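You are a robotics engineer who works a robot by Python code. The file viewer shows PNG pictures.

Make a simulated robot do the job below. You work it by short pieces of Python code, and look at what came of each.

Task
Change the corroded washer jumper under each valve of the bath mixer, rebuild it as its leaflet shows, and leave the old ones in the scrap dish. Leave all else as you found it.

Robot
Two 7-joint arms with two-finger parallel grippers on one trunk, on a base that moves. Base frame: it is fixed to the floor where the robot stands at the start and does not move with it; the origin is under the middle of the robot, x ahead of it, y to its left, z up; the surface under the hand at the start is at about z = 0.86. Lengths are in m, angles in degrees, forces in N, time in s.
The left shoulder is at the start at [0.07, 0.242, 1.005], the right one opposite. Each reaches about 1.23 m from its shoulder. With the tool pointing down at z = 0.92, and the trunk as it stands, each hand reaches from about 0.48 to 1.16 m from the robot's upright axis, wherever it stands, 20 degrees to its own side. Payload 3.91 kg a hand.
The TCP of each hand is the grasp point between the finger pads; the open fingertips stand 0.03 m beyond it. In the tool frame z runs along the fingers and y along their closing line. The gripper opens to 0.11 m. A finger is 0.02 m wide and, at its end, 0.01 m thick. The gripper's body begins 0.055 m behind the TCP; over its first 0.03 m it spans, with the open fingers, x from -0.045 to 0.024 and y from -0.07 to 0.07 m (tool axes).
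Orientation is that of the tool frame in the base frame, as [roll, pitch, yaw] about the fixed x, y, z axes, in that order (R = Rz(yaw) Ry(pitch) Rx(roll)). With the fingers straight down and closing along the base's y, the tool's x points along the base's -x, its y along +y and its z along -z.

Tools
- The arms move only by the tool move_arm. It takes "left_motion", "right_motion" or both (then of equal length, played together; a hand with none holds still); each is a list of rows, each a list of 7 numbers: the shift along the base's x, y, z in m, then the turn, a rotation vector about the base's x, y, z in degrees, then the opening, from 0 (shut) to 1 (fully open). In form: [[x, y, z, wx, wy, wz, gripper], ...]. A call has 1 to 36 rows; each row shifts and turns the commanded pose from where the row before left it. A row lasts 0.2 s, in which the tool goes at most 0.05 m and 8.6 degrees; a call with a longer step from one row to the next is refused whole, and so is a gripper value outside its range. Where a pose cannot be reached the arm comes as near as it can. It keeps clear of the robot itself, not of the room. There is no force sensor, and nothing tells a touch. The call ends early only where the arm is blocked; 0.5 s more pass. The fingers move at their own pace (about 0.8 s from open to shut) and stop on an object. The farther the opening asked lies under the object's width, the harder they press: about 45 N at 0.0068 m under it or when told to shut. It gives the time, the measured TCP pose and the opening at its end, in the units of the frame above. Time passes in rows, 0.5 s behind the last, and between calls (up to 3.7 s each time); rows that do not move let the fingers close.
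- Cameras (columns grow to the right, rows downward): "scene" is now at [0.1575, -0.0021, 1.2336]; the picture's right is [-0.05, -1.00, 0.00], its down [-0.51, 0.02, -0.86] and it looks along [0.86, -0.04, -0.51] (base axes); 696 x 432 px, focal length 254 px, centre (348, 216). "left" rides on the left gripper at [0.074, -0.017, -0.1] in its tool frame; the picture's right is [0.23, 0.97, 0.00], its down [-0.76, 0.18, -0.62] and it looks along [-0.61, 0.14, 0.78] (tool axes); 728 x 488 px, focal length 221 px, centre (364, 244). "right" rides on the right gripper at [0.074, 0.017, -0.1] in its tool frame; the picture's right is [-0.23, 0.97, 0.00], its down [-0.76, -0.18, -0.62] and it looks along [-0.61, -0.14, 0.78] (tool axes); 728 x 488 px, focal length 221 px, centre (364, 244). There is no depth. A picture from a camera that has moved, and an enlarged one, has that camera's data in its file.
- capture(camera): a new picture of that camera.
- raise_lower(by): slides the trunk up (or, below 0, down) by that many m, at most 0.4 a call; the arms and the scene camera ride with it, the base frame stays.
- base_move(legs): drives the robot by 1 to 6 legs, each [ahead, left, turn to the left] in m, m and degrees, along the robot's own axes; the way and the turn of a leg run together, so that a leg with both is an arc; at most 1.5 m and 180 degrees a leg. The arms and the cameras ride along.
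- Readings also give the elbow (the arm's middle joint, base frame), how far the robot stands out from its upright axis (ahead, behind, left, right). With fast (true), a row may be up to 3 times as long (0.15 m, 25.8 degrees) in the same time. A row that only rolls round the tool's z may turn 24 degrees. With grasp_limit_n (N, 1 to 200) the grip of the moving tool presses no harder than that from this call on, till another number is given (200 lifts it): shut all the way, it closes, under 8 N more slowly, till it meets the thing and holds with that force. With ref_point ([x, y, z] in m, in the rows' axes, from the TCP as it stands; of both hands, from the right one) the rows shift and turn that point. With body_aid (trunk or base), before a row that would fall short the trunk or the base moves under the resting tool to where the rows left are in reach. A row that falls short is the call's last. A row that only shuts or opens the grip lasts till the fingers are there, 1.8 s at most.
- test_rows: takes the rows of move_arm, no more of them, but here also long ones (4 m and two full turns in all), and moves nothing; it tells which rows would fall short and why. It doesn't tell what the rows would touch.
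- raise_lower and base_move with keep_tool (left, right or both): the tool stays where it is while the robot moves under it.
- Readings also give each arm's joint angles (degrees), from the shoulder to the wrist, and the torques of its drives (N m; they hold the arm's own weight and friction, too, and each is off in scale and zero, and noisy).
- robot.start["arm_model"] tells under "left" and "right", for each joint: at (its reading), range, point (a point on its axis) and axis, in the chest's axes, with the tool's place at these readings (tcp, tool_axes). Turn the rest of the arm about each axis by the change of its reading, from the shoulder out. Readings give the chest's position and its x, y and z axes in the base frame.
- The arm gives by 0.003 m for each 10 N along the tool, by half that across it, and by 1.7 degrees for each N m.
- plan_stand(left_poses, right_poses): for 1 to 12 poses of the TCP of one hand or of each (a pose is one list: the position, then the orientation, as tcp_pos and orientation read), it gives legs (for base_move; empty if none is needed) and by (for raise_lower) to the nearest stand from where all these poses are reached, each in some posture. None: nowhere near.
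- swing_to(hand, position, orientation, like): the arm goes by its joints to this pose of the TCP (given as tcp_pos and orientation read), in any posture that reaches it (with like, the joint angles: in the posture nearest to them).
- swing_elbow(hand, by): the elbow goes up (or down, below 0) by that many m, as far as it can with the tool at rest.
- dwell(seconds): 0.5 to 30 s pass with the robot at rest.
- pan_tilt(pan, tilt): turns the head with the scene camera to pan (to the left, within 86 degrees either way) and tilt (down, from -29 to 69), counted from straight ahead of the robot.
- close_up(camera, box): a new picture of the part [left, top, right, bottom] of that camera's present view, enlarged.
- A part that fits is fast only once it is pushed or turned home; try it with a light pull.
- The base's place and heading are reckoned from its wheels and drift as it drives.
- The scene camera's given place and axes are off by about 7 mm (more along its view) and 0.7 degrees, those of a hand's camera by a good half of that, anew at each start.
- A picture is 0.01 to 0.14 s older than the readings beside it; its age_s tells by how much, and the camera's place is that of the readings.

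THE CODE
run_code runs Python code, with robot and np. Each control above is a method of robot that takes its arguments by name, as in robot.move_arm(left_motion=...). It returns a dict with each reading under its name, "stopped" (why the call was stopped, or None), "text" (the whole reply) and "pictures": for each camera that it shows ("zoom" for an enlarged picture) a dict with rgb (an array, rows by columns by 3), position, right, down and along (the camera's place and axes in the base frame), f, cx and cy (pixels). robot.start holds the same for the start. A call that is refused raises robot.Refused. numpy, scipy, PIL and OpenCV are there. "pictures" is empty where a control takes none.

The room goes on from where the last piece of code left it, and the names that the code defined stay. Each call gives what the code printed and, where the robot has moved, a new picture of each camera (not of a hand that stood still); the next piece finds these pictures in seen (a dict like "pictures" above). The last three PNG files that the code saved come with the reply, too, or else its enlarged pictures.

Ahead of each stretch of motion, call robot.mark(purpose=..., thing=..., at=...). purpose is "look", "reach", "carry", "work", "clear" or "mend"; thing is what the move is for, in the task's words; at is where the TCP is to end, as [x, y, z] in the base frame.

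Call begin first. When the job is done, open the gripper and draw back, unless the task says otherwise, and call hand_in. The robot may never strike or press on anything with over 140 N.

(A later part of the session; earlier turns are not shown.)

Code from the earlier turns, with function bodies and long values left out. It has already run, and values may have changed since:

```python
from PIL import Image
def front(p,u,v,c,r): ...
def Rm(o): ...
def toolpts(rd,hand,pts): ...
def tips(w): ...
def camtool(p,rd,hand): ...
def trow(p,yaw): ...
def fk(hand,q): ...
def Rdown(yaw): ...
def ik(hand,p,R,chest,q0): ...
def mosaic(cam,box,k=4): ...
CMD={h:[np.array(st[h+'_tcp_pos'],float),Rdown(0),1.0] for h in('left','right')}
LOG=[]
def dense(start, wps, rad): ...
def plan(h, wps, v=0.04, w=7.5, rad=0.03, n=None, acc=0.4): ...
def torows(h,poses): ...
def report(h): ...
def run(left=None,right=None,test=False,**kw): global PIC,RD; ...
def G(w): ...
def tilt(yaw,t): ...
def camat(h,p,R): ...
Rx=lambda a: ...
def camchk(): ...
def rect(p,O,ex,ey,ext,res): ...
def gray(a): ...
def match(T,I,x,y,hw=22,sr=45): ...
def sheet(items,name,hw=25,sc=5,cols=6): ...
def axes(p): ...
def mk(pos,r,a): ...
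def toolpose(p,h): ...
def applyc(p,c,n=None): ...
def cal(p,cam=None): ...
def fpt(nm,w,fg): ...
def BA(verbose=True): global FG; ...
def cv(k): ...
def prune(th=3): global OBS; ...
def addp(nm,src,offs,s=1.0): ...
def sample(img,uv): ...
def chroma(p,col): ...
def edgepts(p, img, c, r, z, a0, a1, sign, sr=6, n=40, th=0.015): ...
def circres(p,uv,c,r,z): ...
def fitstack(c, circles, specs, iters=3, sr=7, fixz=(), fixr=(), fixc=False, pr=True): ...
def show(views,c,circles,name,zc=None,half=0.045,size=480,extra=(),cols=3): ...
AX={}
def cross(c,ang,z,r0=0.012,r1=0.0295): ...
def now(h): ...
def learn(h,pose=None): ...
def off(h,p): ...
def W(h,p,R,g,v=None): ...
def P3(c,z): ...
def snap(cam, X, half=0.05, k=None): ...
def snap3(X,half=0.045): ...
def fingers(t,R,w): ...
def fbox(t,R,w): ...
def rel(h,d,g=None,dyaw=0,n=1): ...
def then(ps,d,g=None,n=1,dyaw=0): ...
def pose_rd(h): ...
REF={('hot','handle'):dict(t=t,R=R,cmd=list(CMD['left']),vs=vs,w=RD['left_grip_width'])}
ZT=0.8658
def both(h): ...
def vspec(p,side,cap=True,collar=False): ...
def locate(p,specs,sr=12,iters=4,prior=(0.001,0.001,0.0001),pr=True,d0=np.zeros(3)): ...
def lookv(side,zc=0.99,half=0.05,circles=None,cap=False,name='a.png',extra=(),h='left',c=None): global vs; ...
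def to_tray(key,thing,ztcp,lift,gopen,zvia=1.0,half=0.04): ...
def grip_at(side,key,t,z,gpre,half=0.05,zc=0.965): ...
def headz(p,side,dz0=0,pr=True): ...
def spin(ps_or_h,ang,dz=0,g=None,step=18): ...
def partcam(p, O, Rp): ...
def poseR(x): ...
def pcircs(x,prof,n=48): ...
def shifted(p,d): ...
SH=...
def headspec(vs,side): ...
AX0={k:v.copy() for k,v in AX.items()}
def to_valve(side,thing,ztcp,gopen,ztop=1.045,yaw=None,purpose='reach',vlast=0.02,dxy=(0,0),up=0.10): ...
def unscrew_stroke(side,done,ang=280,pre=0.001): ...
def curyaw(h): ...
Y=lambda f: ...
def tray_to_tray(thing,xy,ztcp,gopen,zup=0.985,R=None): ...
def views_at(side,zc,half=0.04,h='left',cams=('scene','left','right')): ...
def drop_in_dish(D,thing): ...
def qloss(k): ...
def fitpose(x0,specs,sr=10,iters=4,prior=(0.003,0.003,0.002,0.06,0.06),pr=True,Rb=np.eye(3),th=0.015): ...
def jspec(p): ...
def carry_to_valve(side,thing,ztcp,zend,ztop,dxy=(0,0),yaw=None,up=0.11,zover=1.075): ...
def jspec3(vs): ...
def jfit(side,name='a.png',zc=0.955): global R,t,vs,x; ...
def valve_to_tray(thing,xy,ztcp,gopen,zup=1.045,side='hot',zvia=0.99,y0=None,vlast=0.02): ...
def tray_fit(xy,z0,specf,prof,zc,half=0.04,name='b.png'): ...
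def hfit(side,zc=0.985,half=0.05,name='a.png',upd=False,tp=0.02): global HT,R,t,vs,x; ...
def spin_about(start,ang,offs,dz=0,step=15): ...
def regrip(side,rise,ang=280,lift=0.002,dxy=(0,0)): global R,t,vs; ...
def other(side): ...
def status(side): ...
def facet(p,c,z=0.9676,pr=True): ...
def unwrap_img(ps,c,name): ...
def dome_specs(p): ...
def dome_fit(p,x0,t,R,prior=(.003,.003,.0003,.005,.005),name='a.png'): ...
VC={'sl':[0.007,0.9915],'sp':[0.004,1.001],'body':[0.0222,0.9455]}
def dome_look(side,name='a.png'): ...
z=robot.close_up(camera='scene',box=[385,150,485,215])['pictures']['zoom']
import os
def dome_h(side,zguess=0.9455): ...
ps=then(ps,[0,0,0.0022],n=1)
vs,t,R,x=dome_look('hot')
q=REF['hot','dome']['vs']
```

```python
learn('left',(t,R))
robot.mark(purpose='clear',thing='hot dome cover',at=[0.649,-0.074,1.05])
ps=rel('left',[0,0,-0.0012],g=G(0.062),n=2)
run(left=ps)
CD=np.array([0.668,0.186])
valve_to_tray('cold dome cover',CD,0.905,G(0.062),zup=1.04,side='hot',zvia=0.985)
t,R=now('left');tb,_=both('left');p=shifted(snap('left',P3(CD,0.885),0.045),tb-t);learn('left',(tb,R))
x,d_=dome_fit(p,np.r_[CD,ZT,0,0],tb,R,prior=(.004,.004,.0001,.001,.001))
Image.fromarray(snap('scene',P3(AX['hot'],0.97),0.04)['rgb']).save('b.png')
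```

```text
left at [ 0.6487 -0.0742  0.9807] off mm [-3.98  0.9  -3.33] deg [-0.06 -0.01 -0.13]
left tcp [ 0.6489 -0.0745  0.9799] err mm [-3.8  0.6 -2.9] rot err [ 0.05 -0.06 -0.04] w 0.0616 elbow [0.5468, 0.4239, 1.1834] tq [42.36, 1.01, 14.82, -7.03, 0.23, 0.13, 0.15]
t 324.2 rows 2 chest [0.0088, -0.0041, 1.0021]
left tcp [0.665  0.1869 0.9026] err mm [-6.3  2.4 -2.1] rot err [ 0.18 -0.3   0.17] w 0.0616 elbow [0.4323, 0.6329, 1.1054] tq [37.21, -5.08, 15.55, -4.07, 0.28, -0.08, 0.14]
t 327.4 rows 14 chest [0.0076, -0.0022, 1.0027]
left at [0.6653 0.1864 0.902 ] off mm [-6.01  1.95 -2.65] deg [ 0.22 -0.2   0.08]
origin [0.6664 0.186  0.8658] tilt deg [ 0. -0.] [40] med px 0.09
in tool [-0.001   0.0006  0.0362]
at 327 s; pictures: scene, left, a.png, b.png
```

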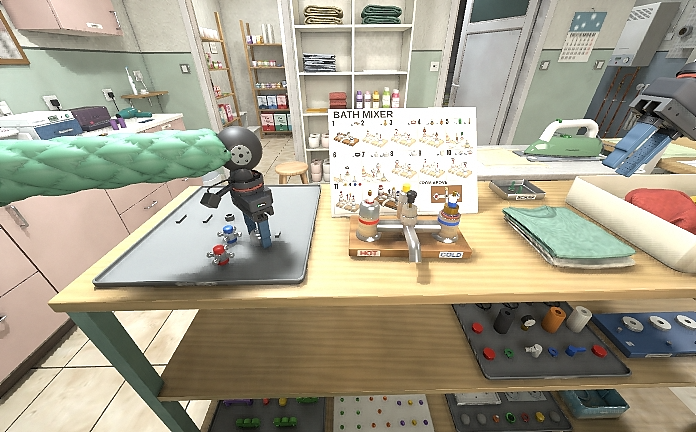

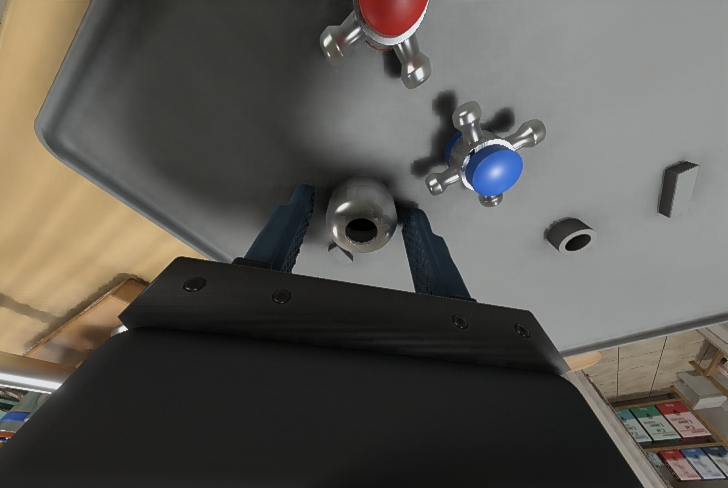

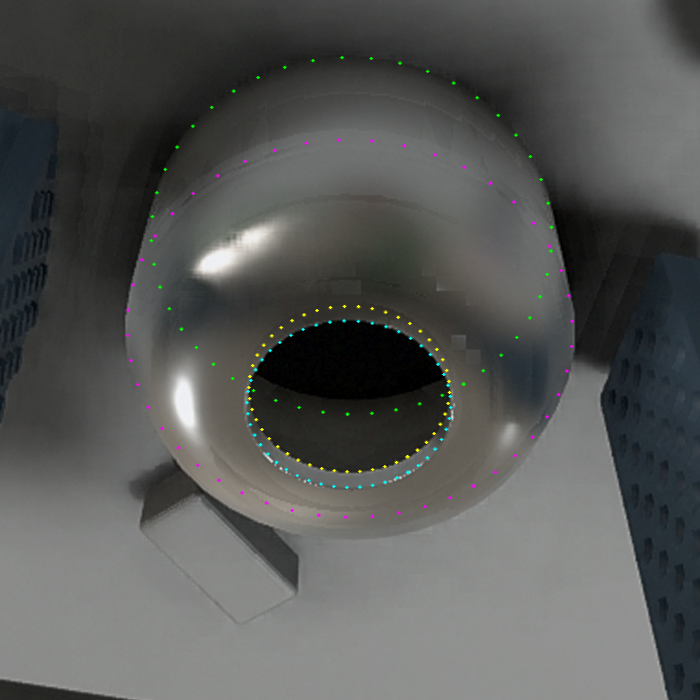

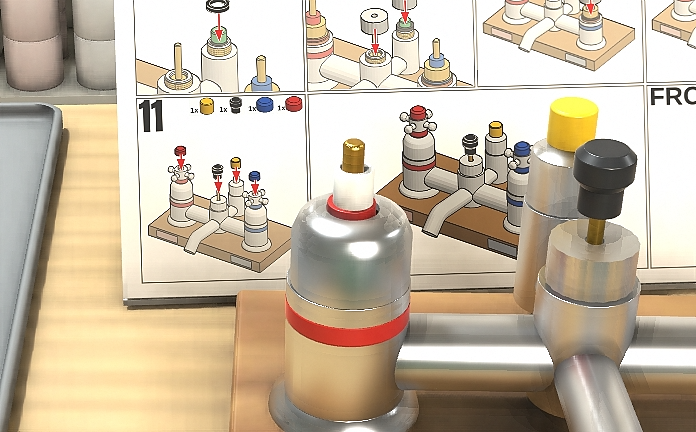

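```python
robot.mark(purpose='reach',thing='cold dome cover',at=[0.6664,0.186,0.9005])
ps=rel('left',[0.001,-0.0003,-0.0015],g=G(0.052),n=1);ps=then(ps,[0,0,0],g=0.0)
run(left=ps)
t,R=now('left');tb,_=both('left');p=shifted(snap('left',P3(CD,0.885),0.045),tb-t);learn('left',(tb,R))
x,dtool=dome_fit(p,np.r_[x[:2],ZT,0,0],tb,R,prior=(.004,.004,.0001,.001,.001))
```

```text
left tcp [0.6674 0.1864 0.901 ] err mm [-4.9  2.2 -2.2] rot err [ 0.05 -0.15  0.17] w 0.0439 elbow [0.4336, 0.6347, 1.104] tq [35.31, -6.25, 14.78, -4.42, 0.47, 0.34, 0.04]
t 328.5 rows 2 chest [0.0073, -0.0024, 1.0027]
left at [0.6677 0.1857 0.9005] off mm [-4.57  1.58 -2.63] deg [ 0.08 -0.05  0.17]
origin [0.6672 0.186  0.8658] tilt deg [-0. -0.] [40] med px 0.08
in tool [ 0.0006 -0.0001  0.0347]
at 329 s; pictures: scene, left, a.png
```

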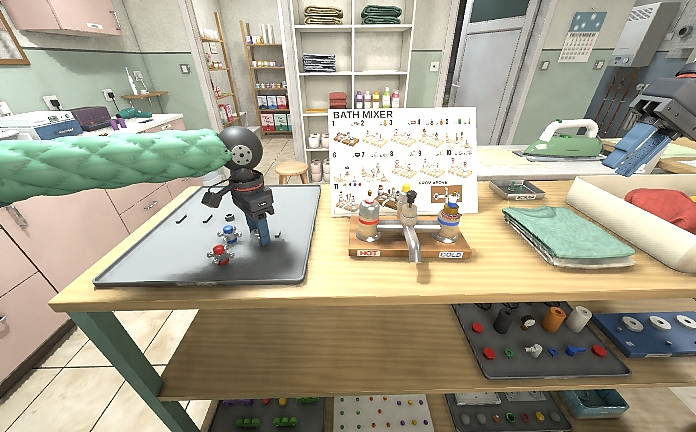

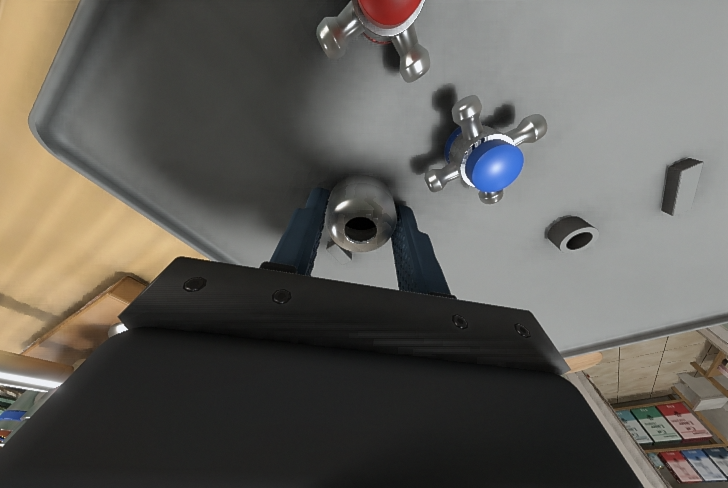

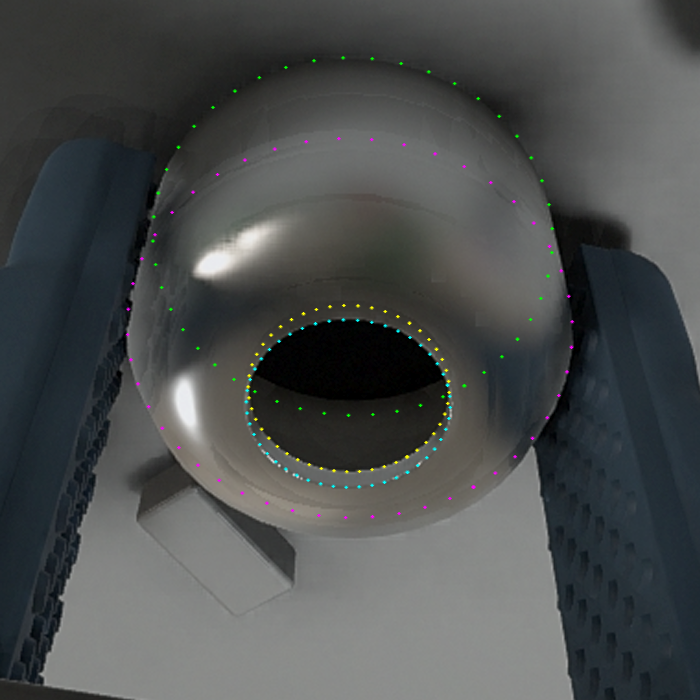

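```python
dxy=-(R@dtool)[:2]
carry_to_valve('cold','cold dome cover',ztcp=1.006,zend=0.980,ztop=1.052,dxy=dxy,up=0.13,zover=1.07)
vs,t,R,x=dome_look('cold')
```

```text
left tcp [ 0.6325 -0.2547  1.0033] err mm [-4.7 -0.9 -2.3] rot err [ 0.18 -0.12 -0.06] w 0.0439 elbow [0.5691, 0.2495, 1.216] tq [44.94, 7.51, 16.36, -7.09, 0.33, -0.02, 0.09]
t 333.2 rows 21 chest [0.0087, -0.0052, 1.0041]
scene [-0.1  0.1 -0. ] left [-0.2  0.8 -0. ] right [0.1 1.4 0. ] hand [ 0.6319 -0.2535  1.0033] off [-5.4  0.2 -2.4]
dome [ 0.6315 -0.2531  0.9685] axis [ 0.633  -0.2535] err mm [-1.5178  0.4583] tq [44.94, 7.51, 16.36, -7.09, 0.33, -0.02, 0.09]
at 333 s; pictures: scene, left, a.png
```

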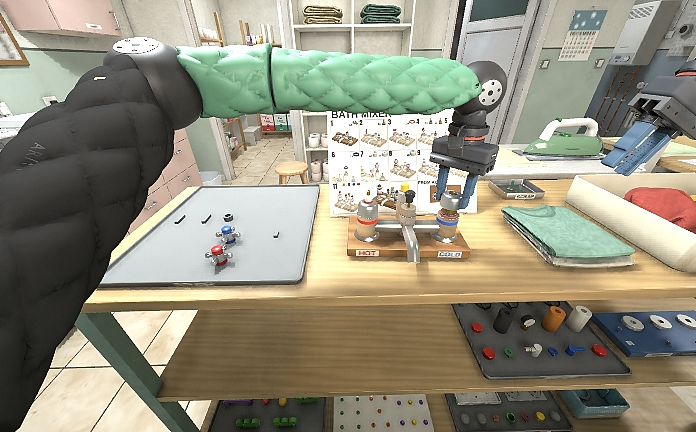

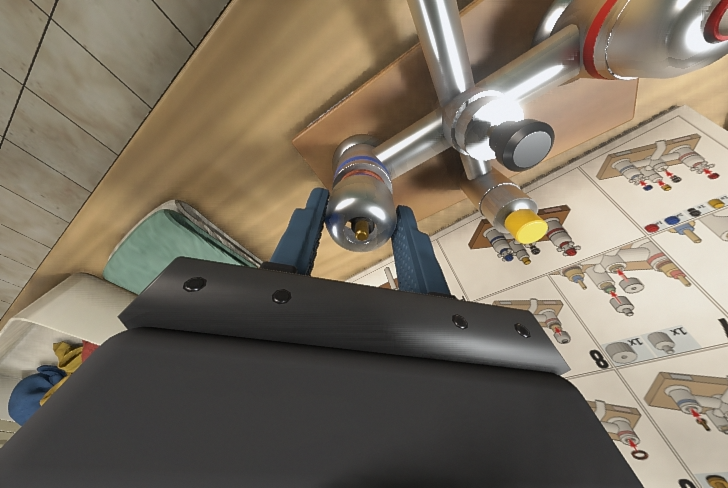

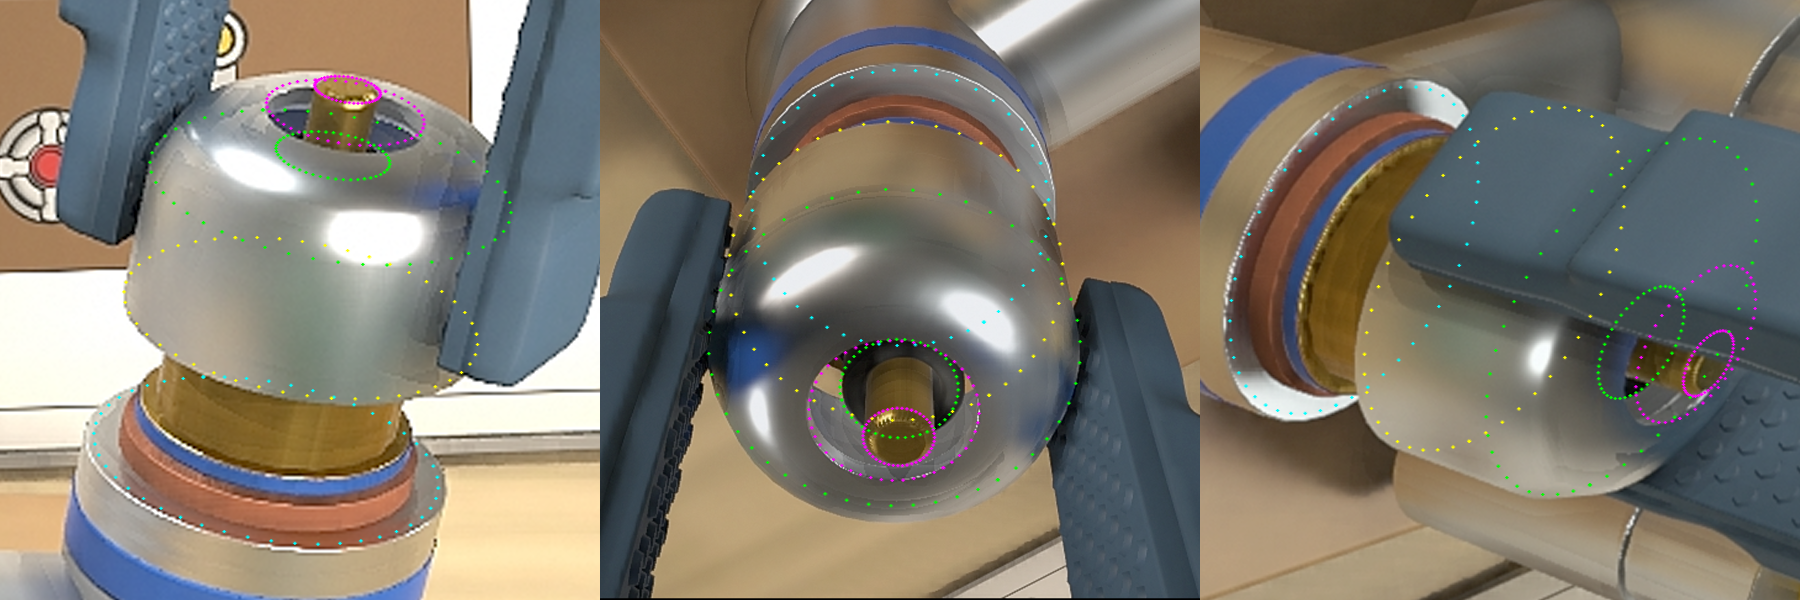

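```python
learn('left',(t,R))
ps=rel('left',[0.0011,-0.0002,-0.002]);ps=then(ps,[0,0,-0.013],n=3)
run(left=ps)
vs,t,R,x=dome_look('cold')
```

```text
left at [ 0.6319 -0.2535  1.0033] off mm [-5.36  0.21 -2.37] deg [ 0.17 -0.02 -0.06]
left tcp [ 0.6341 -0.254   0.9862] err mm [-4.2 -0.  -4.4] rot err [ 0.19  0.02 -0.06] w 0.0439 elbow [0.5761, 0.2488, 1.203] tq [43.8, 5.65, 16.87, -8.61, 0.17, -0.02, 0.17]
t 334.3 rows 4 chest [0.0087, -0.0051, 1.0041]
scene [-0.3  0.1 -0. ] left [-0.8 -0.1 -0. ] right [-0.   1.5  0. ] hand [ 0.6335 -0.2534  0.9866] off [-4.9  0.5 -4. ]
dome [ 0.633  -0.253   0.9519] axis [ 0.633  -0.2535] err mm [0.0403 0.5469] tq [43.8, 5.65, 16.87, -8.61, 0.17, -0.02, 0.17]
at 334 s; pictures: scene, left, a.png
```

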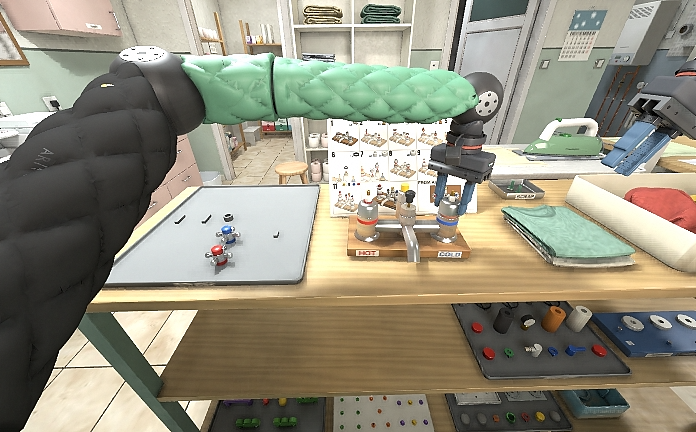

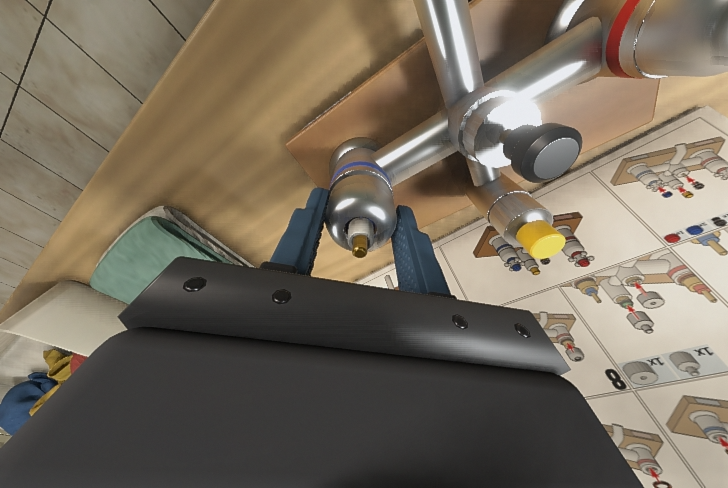

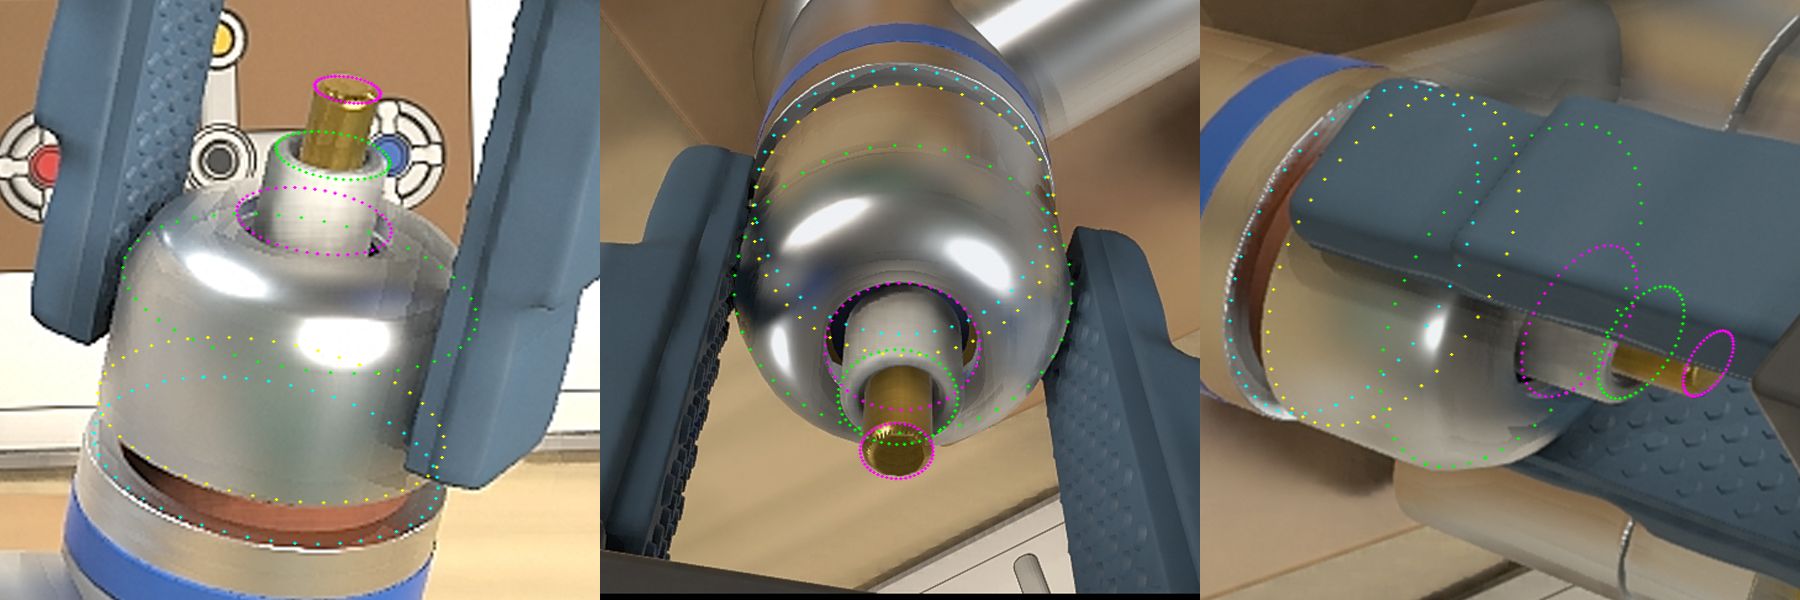

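```python
learn('left',(t,R))
robot.mark(purpose='work',thing='cold dome cover',at=[0.633,-0.2535,0.980])
z_free=CMD['left'][0][2]-x[2]
ps=rel('left',[0,-0.0003,-0.0085],n=3)
run(left=ps)
vs,t,R,x=dome_look('cold')
```

```text
left at [ 0.6335 -0.2534  0.9866] off mm [-4.88  0.51 -3.99] deg [ 0.15  0.01 -0.07]
left tcp [ 0.6335 -0.2537  0.9816] err mm [-4.8  0.6 -0.5] rot err [ 0.12  0.1  -0.06] w 0.0439 elbow [0.5751, 0.2492, 1.2045] tq [40.98, 6.6, 12.89, -6.75, 0.56, -0.59, 0.13]
t 335.1 rows 3 chest [0.0079, -0.0053, 1.0055]
scene [-0.3  0.2 -0. ] left [-1.2  0.7 -0. ] right [-0.   1.4  0. ] hand [ 0.6325 -0.2529  0.9816] off [-5.8  1.4 -0.6]
dome [ 0.6321 -0.2525  0.9468] axis [ 0.633  -0.2535] err mm [-0.9414  1.0186] tq [40.98, 6.6, 12.89, -6.75, 0.56, -0.59, 0.13]
at 335 s; pictures: scene, left, a.png
```

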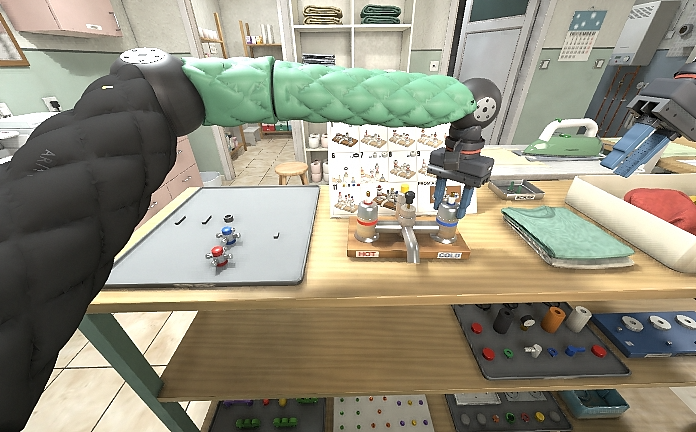

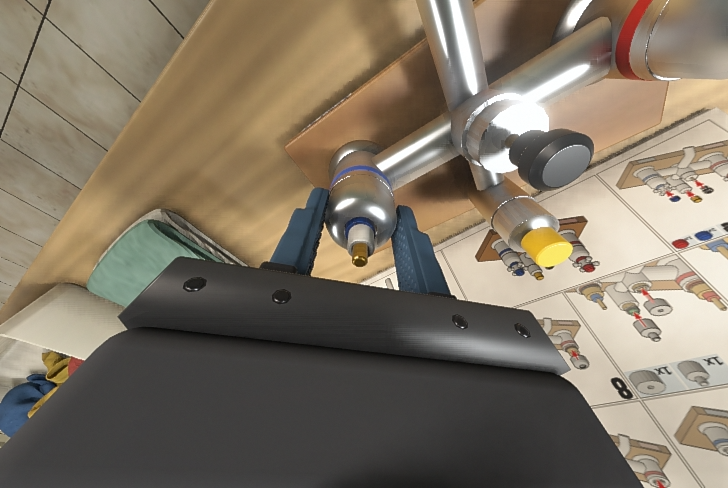

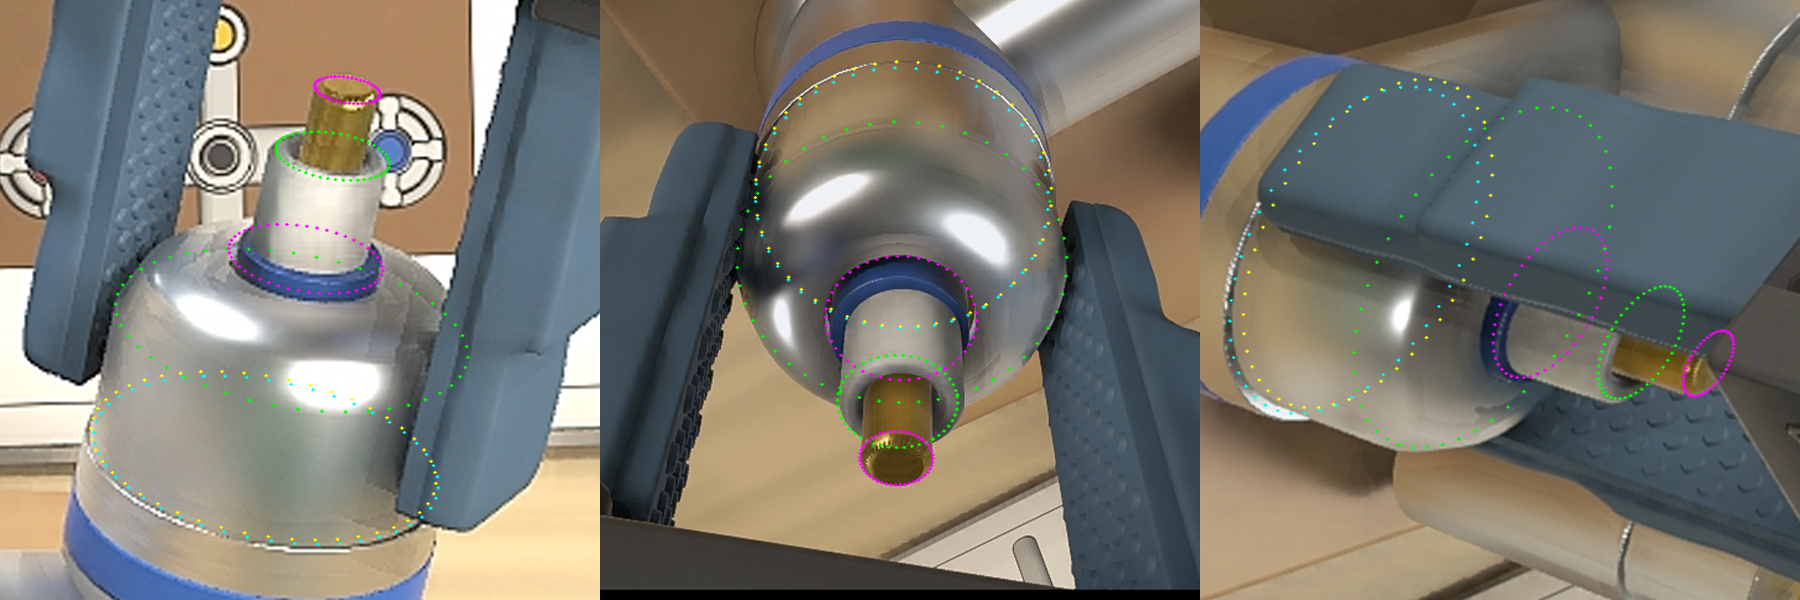

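```python
print(CMD['left'][0])
ps=rel('left',[0.0003,-0.0004,-0.0075],n=3);ps=then(ps,[0,0,0],n=2);ps=then(ps,[0,0,0.0085],n=3);ps=then(ps,[0,0,0.0018],n=1)
run(left=ps)
vs,t,R,x=dome_look('cold')
q=REF['cold','dome']['vs']
show(q,AX0['cold'],VC,'b.png',zc=0.97,half=0.04,size=600)
```

```text
[ 0.6383 -0.2543  0.9821]
left tcp [ 0.6337 -0.2536  0.9815] err mm [-4.9  1.1 -3.4] rot err [ 0.25 -0.06 -0.06] w 0.0439 elbow [0.5753, 0.2474, 1.2027] tq [43.91, 6.05, 15.68, -7.84, 0.2, -0.15, 0.22]
t 337.4 rows 9 chest [0.008, -0.0052, 1.0053]
scene [-0.3  0.  -0. ] left [-0.9  0.6 -0. ] right [0.  1.3 0. ] hand [ 0.6331 -0.253   0.9819] off [-5.6  1.7 -3.1]
dome [ 0.6326 -0.2525  0.9471] axis [ 0.633  -0.2535] err mm [-0.3515  1.0668] tq [43.91, 6.05, 15.68, -7.84, 0.2, -0.15, 0.22]
at 337 s; pictures: scene, a.png, b.png
```

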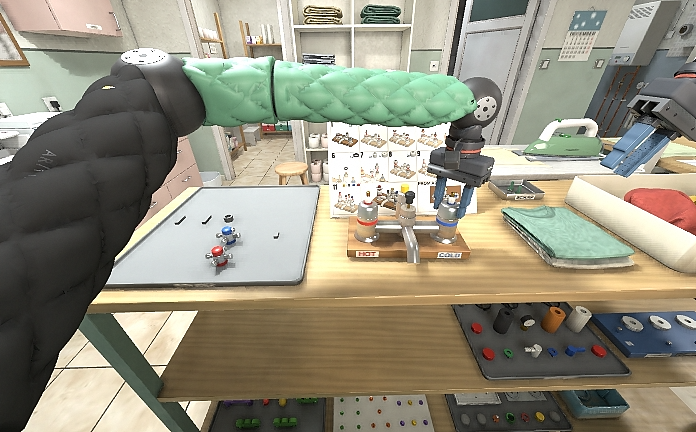

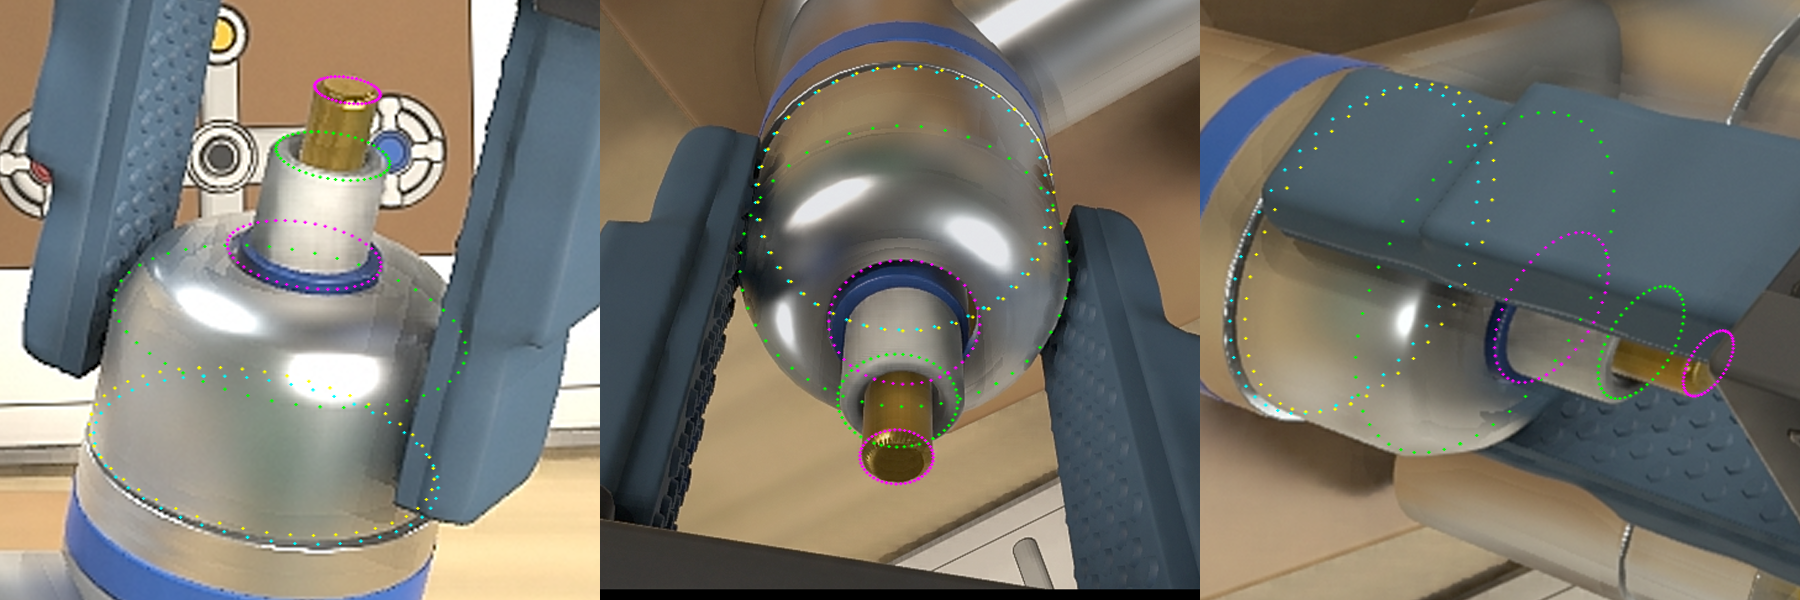

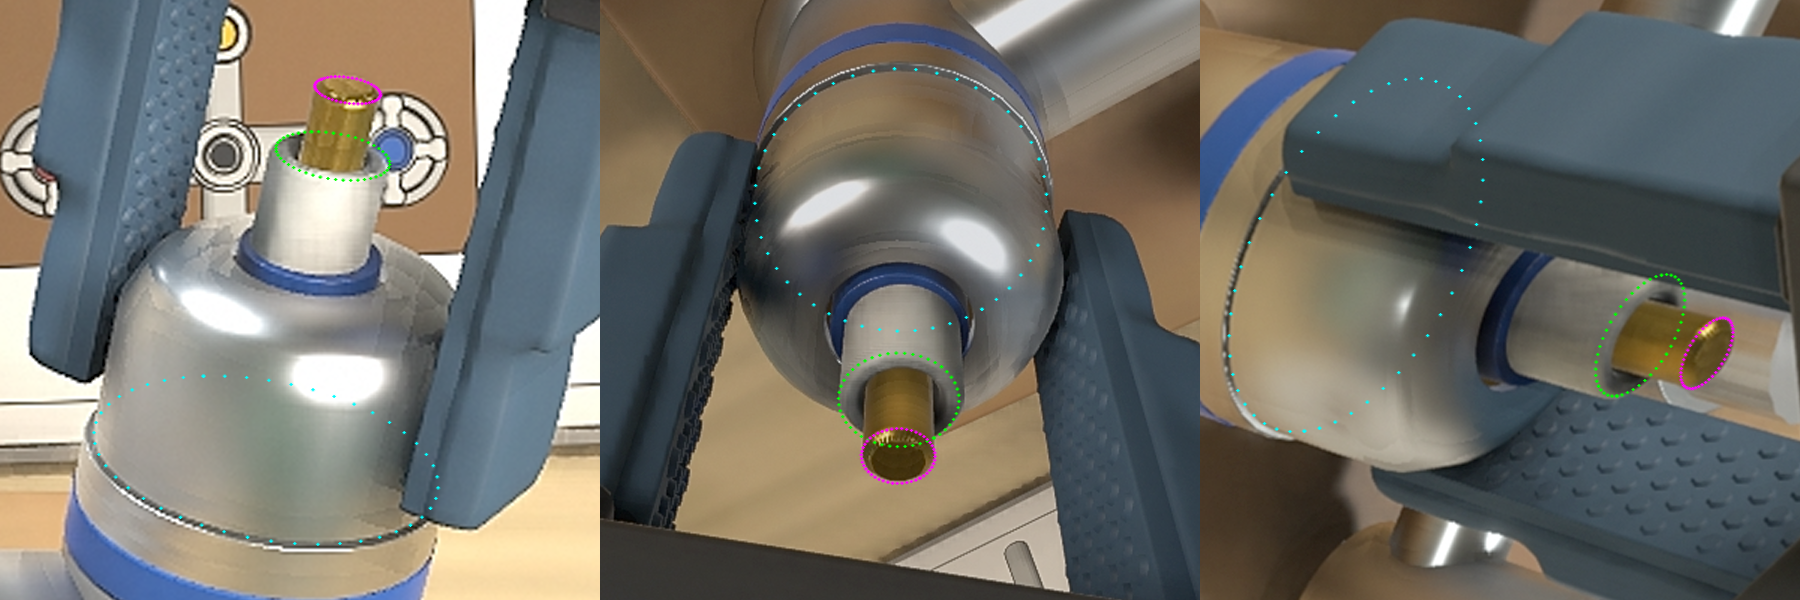

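```python
ps=rel('left',[0.0002,-0.0009,-0.0005],n=1);ps=then(ps,[0,0,-0.005],n=2)
run(left=ps)
vs,t,R,x=dome_look('cold')
```

```text
left tcp [ 0.6343 -0.2534  0.9805] err mm [-4.5  2.2  1.1] rot err [-0.17 -0.02 -0.17] w 0.0439 elbow [0.5738, 0.2492, 1.1993] tq [38.53, 2.82, 12.23, -5.55, 0.68, -0.36, 0.07]
t 338.1 rows 3 chest [0.0074, -0.0048, 1.0056]
scene [-0.3  0.  -0.1] left [-0.9  0.4 -0. ] right [-0.3  2.3  0. ] hand [ 0.6339 -0.2538  0.9806] off [-5.   1.7  1.2]
dome [ 0.6334 -0.2534  0.9458] axis [ 0.633  -0.2535] err mm [0.3946 0.1004] tq [38.53, 2.82, 12.23, -5.55, 0.68, -0.36, 0.07]
at 338 s; pictures: scene, a.png
```

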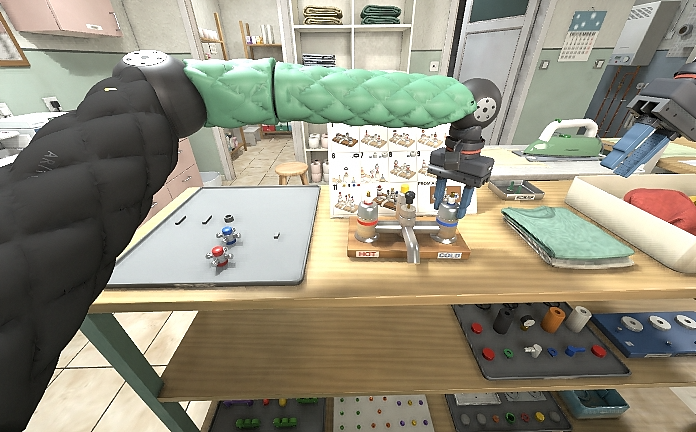

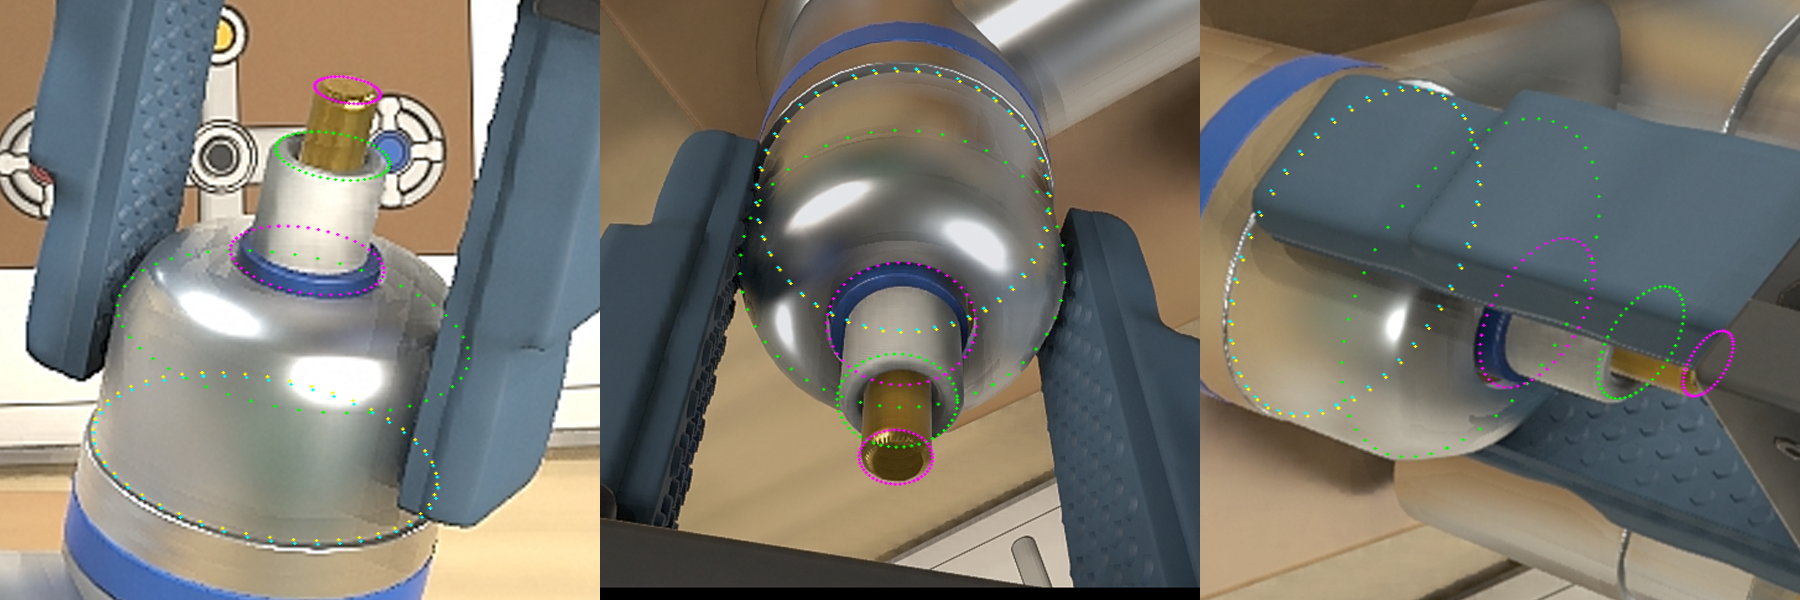

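```python
robot.mark(purpose='clear',thing='cold dome cover',at=[0.633,-0.2535,1.05])
ps=rel('left',[0,0,0.002],g=G(0.060),n=2)
run(left=ps)
RH=np.array([0.5955,0.2505])
valve_to_tray('red cross handle',RH,0.909,G(0.057),zup=1.045,side='cold',zvia=0.985)
t,R=now('left');tb,_=both('left');p=shifted(snap('left',P3(RH,0.89),0.045),tb-t);learn('left',(tb,R))
HPROF=[(0.0127,0.001),(0.0125,0.027),(0.0106,0.0386)]
x=np.r_[RH,ZT,0,0]
show([p,snap('scene',P3(RH,0.885),0.04)],x,{},'a.png',zc=0.89,half=0.04,size=700,extra=pcircs(x,HPROF))
q=REF['hot','handle']['vs'];xr=np.r_[AX0['hot'],0.978,0,0]
show(q,xr,{},'b.png',zc=1.002,half=0.04,size=600,extra=pcircs(xr,HPROF))
print(REF['hot','handle']['t'],REF['hot','handle']['R'].T@(xr[:3]-REF['hot','handle']['t']))
```

```text
left tcp [ 0.6353 -0.2551  0.9789] err mm [-3.5  0.5 -2.5] rot err [-0.09  0.04 -0.17] w 0.0597 elbow [0.5761, 0.2464, 1.2016] tq [44.77, 5.7, 15.73, -7.79, 0.2, -0.17, 0.14]
t 339.0 rows 2 chest [0.0077, -0.005, 1.0054]
left tcp [0.5933 0.25   0.9044] err mm [-4.6  1.  -3.6] rot err [-0.05 -0.31 -0.1 ] w 0.0577 elbow [0.3545, 0.6965, 1.0929] tq [31.83, -6.79, 14.21, -4.4, 0.49, -0.04, 0.15]
t 343.6 rows 21 chest [0.0061, -0.0013, 1.0051]
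left at [0.593  0.2499 0.9038] off mm [-4.92  0.86 -4.2 ] deg [ 0.02 -0.32  0.06]
[ 0.6474 -0.0749  1.0158] [ 0.0004 -0.0002  0.0378]
at 344 s; pictures: scene, left, a.png, b.png
```

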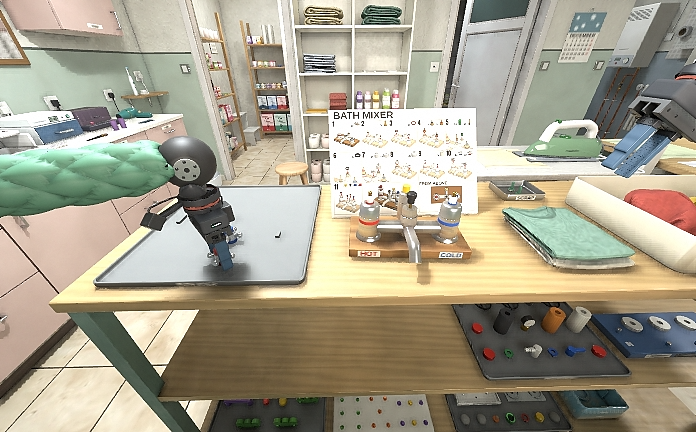

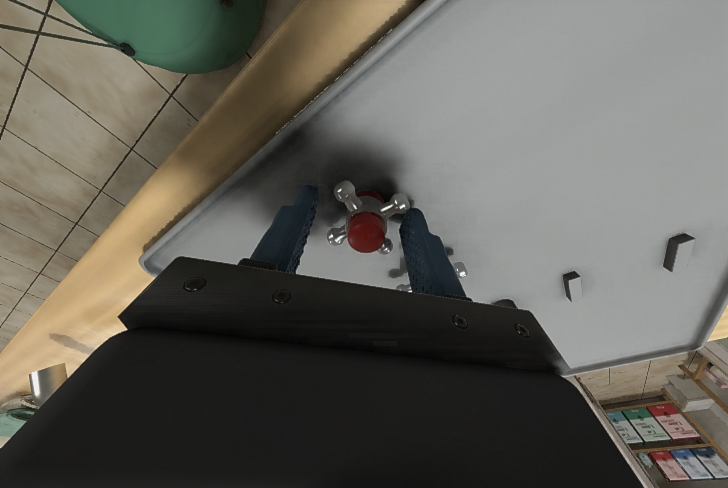

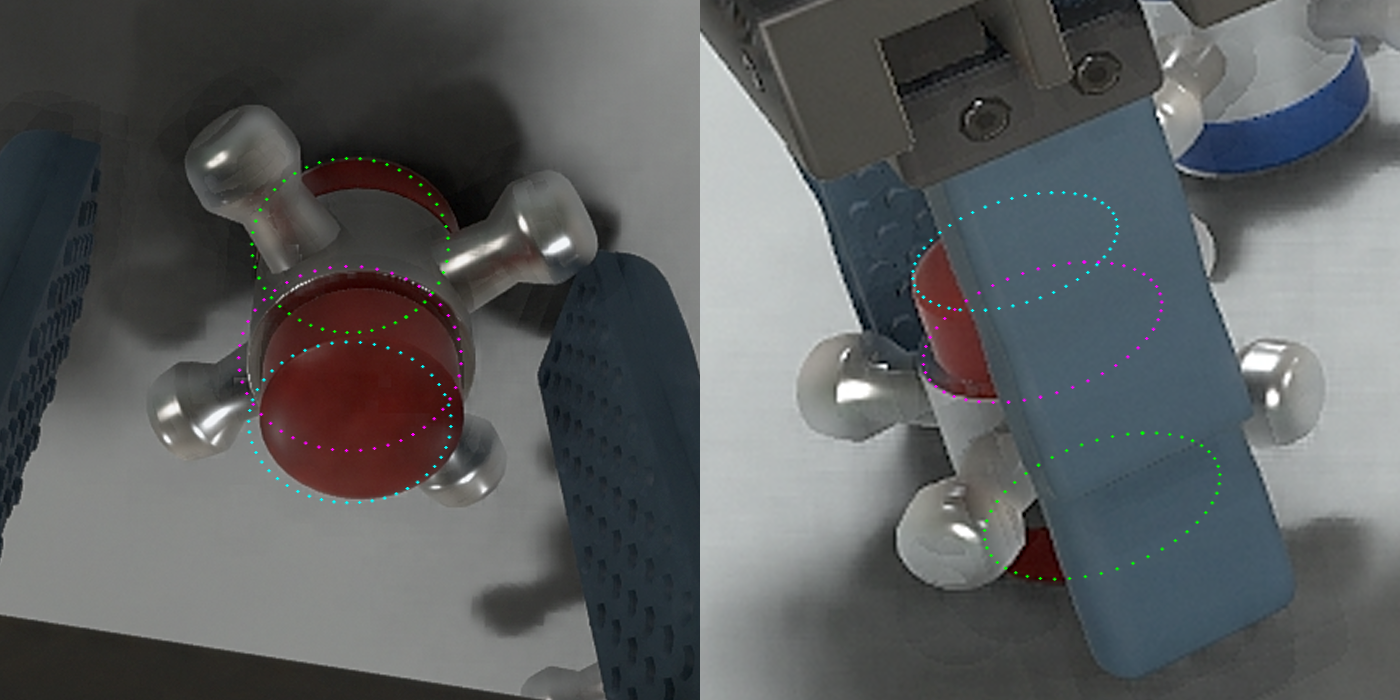

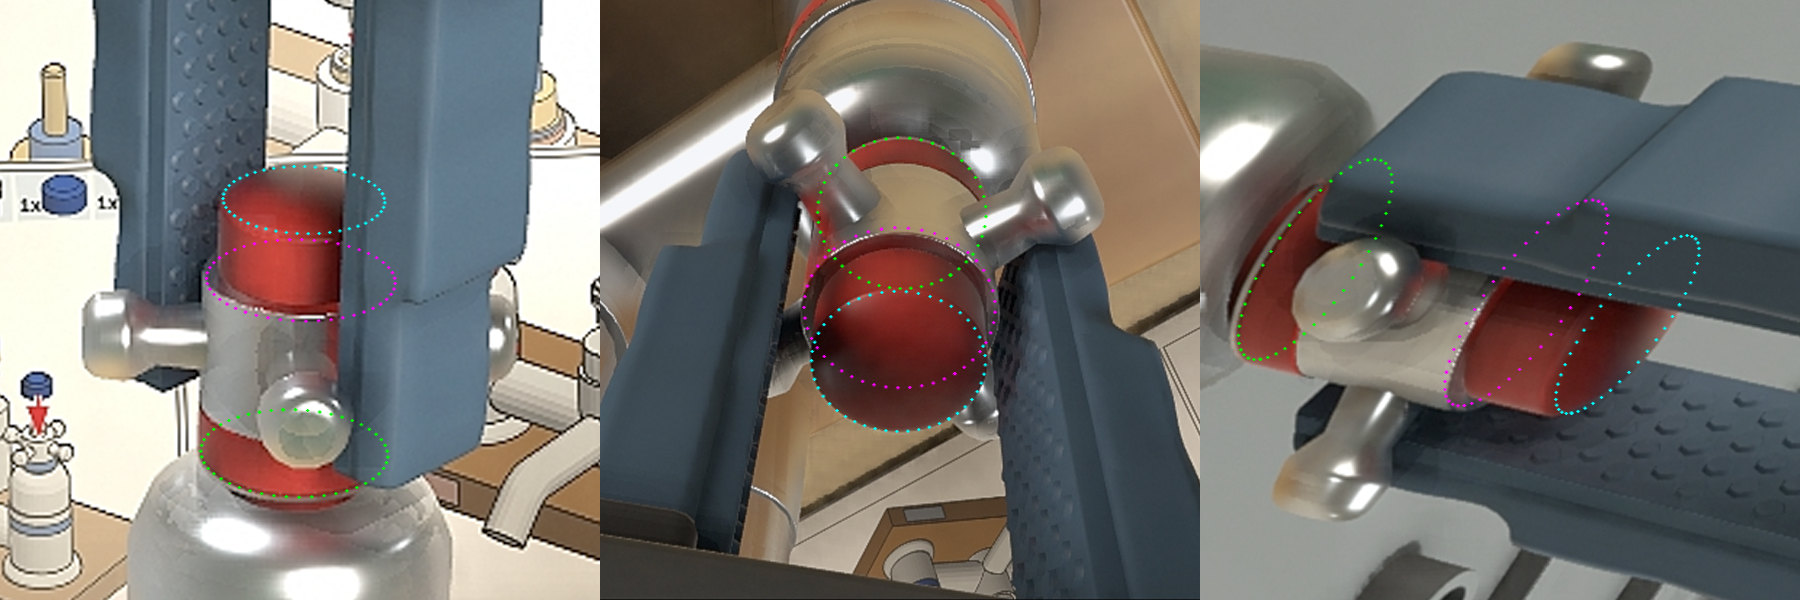

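```python
def handle_specs(p,col):
    C=chroma(p,col)
    return [(p,C,0.0127,0.001,-30,30,-1),(p,C,0.0106,0.0386,100,260,-1)]
def handle_fit(p,x0,t,R,col,prior=(.003,.003,.002,.002,.002),name='a.png',others=()):
    x=fitpose(x0,handle_specs(p,col),prior=prior,sr=14)
    d=R.T@(x[:3]-t);print('in tool',d)
    show([p,*others],x,{},name,zc=x[2]+0.024,half=0.035,size=600,extra=pcircs(x,HPROF));return x,d
xr_,dr=handle_fit(q[1],xr,REF['hot','handle']['t'],REF['hot','handle']['R'],'red',name='b.png')
x,d_=handle_fit(p,np.r_[RH,ZT,0,0],tb,R,'red')
x,d_=handle_fit(p,np.r_[RH,ZT,0,0],tb,R,'red',prior=(.003,.003,.0001,.002,.002),name='c.png')
```

```text
origin [ 0.6474 -0.0749  0.9774] tilt deg [ 0.   -0.01] [40, 40] med px 0.17
in tool [-0.     -0.      0.0384]
origin [0.5971 0.2509 0.8639] tilt deg [-0.01 -0.01] [40, 40] med px 0.16
in tool [-0.0018  0.0038  0.04  ]
origin [0.5964 0.2514 0.8657] tilt deg [-0.04 -0.05] [40, 40] med px 0.64
in tool [-0.0009  0.0036  0.0381]
at 344 s; pictures: b.png, a.png, c.png
```

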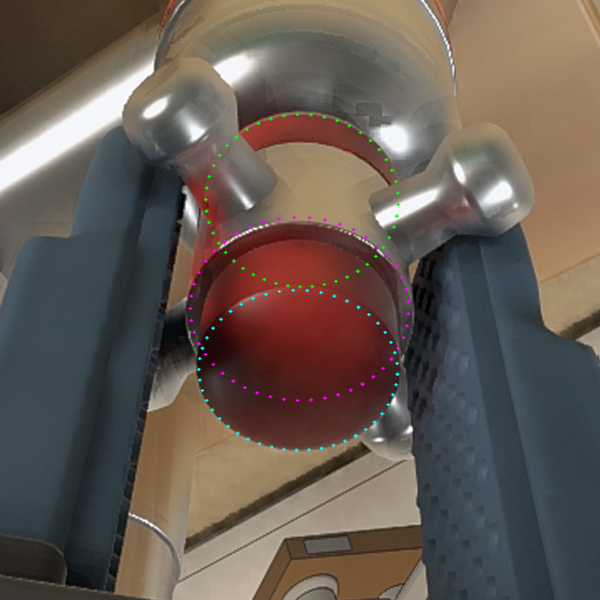

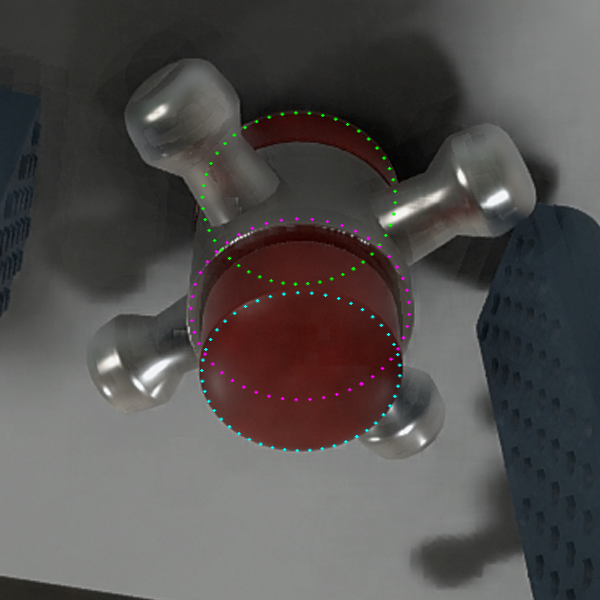

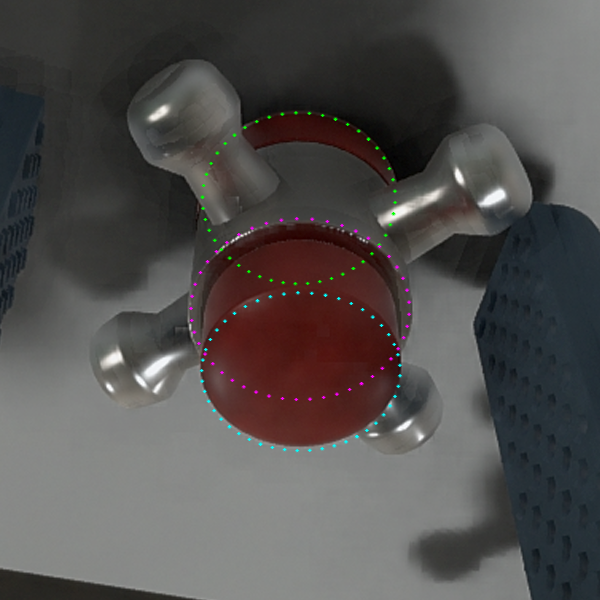

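```python
robot.mark(purpose='reach',thing='red cross handle',at=[0.597,0.251,0.903])
d=R@np.array([-0.0017,0.0038,0.0008]);print(d)
ps=rel('left',d,g=G(0.046),n=2);ps=then(ps,[0,0,0],g=0.0)
run(left=ps)
t,R=now('left');tb,_=both('left');p=shifted(snap('left',P3(RH,0.89),0.045),tb-t);learn('left',(tb,R))
x,dtool=handle_fit(p,np.r_[tb[:2],tb[2]-0.0385,0,0],tb,R,'red',prior=(.003,.003,.003,.01,.01))
```

```text
[ 0.004   0.0012 -0.0008]
left tcp [0.5979 0.2513 0.9041] err mm [-4.   1.1 -3.1] rot err [ 0.03 -0.25 -0.1 ] w 0.0297 elbow [0.3549, 0.6939, 1.0911] tq [31.48, -6.14, 14.07, -3.75, 0.23, -0.07, 0.07]
t 345.0 rows 3 chest [0.006, -0.0015, 1.0051]
left at [0.5981 0.2509 0.9047] off mm [-3.74  0.67 -2.57] deg [ 0.25 -0.19  0.01]
origin [0.5981 0.2509 0.8649] tilt deg [-0.1  -0.09] [40, 40] med px 0.16
in tool [ 0.0001 -0.0001  0.0398]
at 345 s; pictures: scene, left, a.png
```

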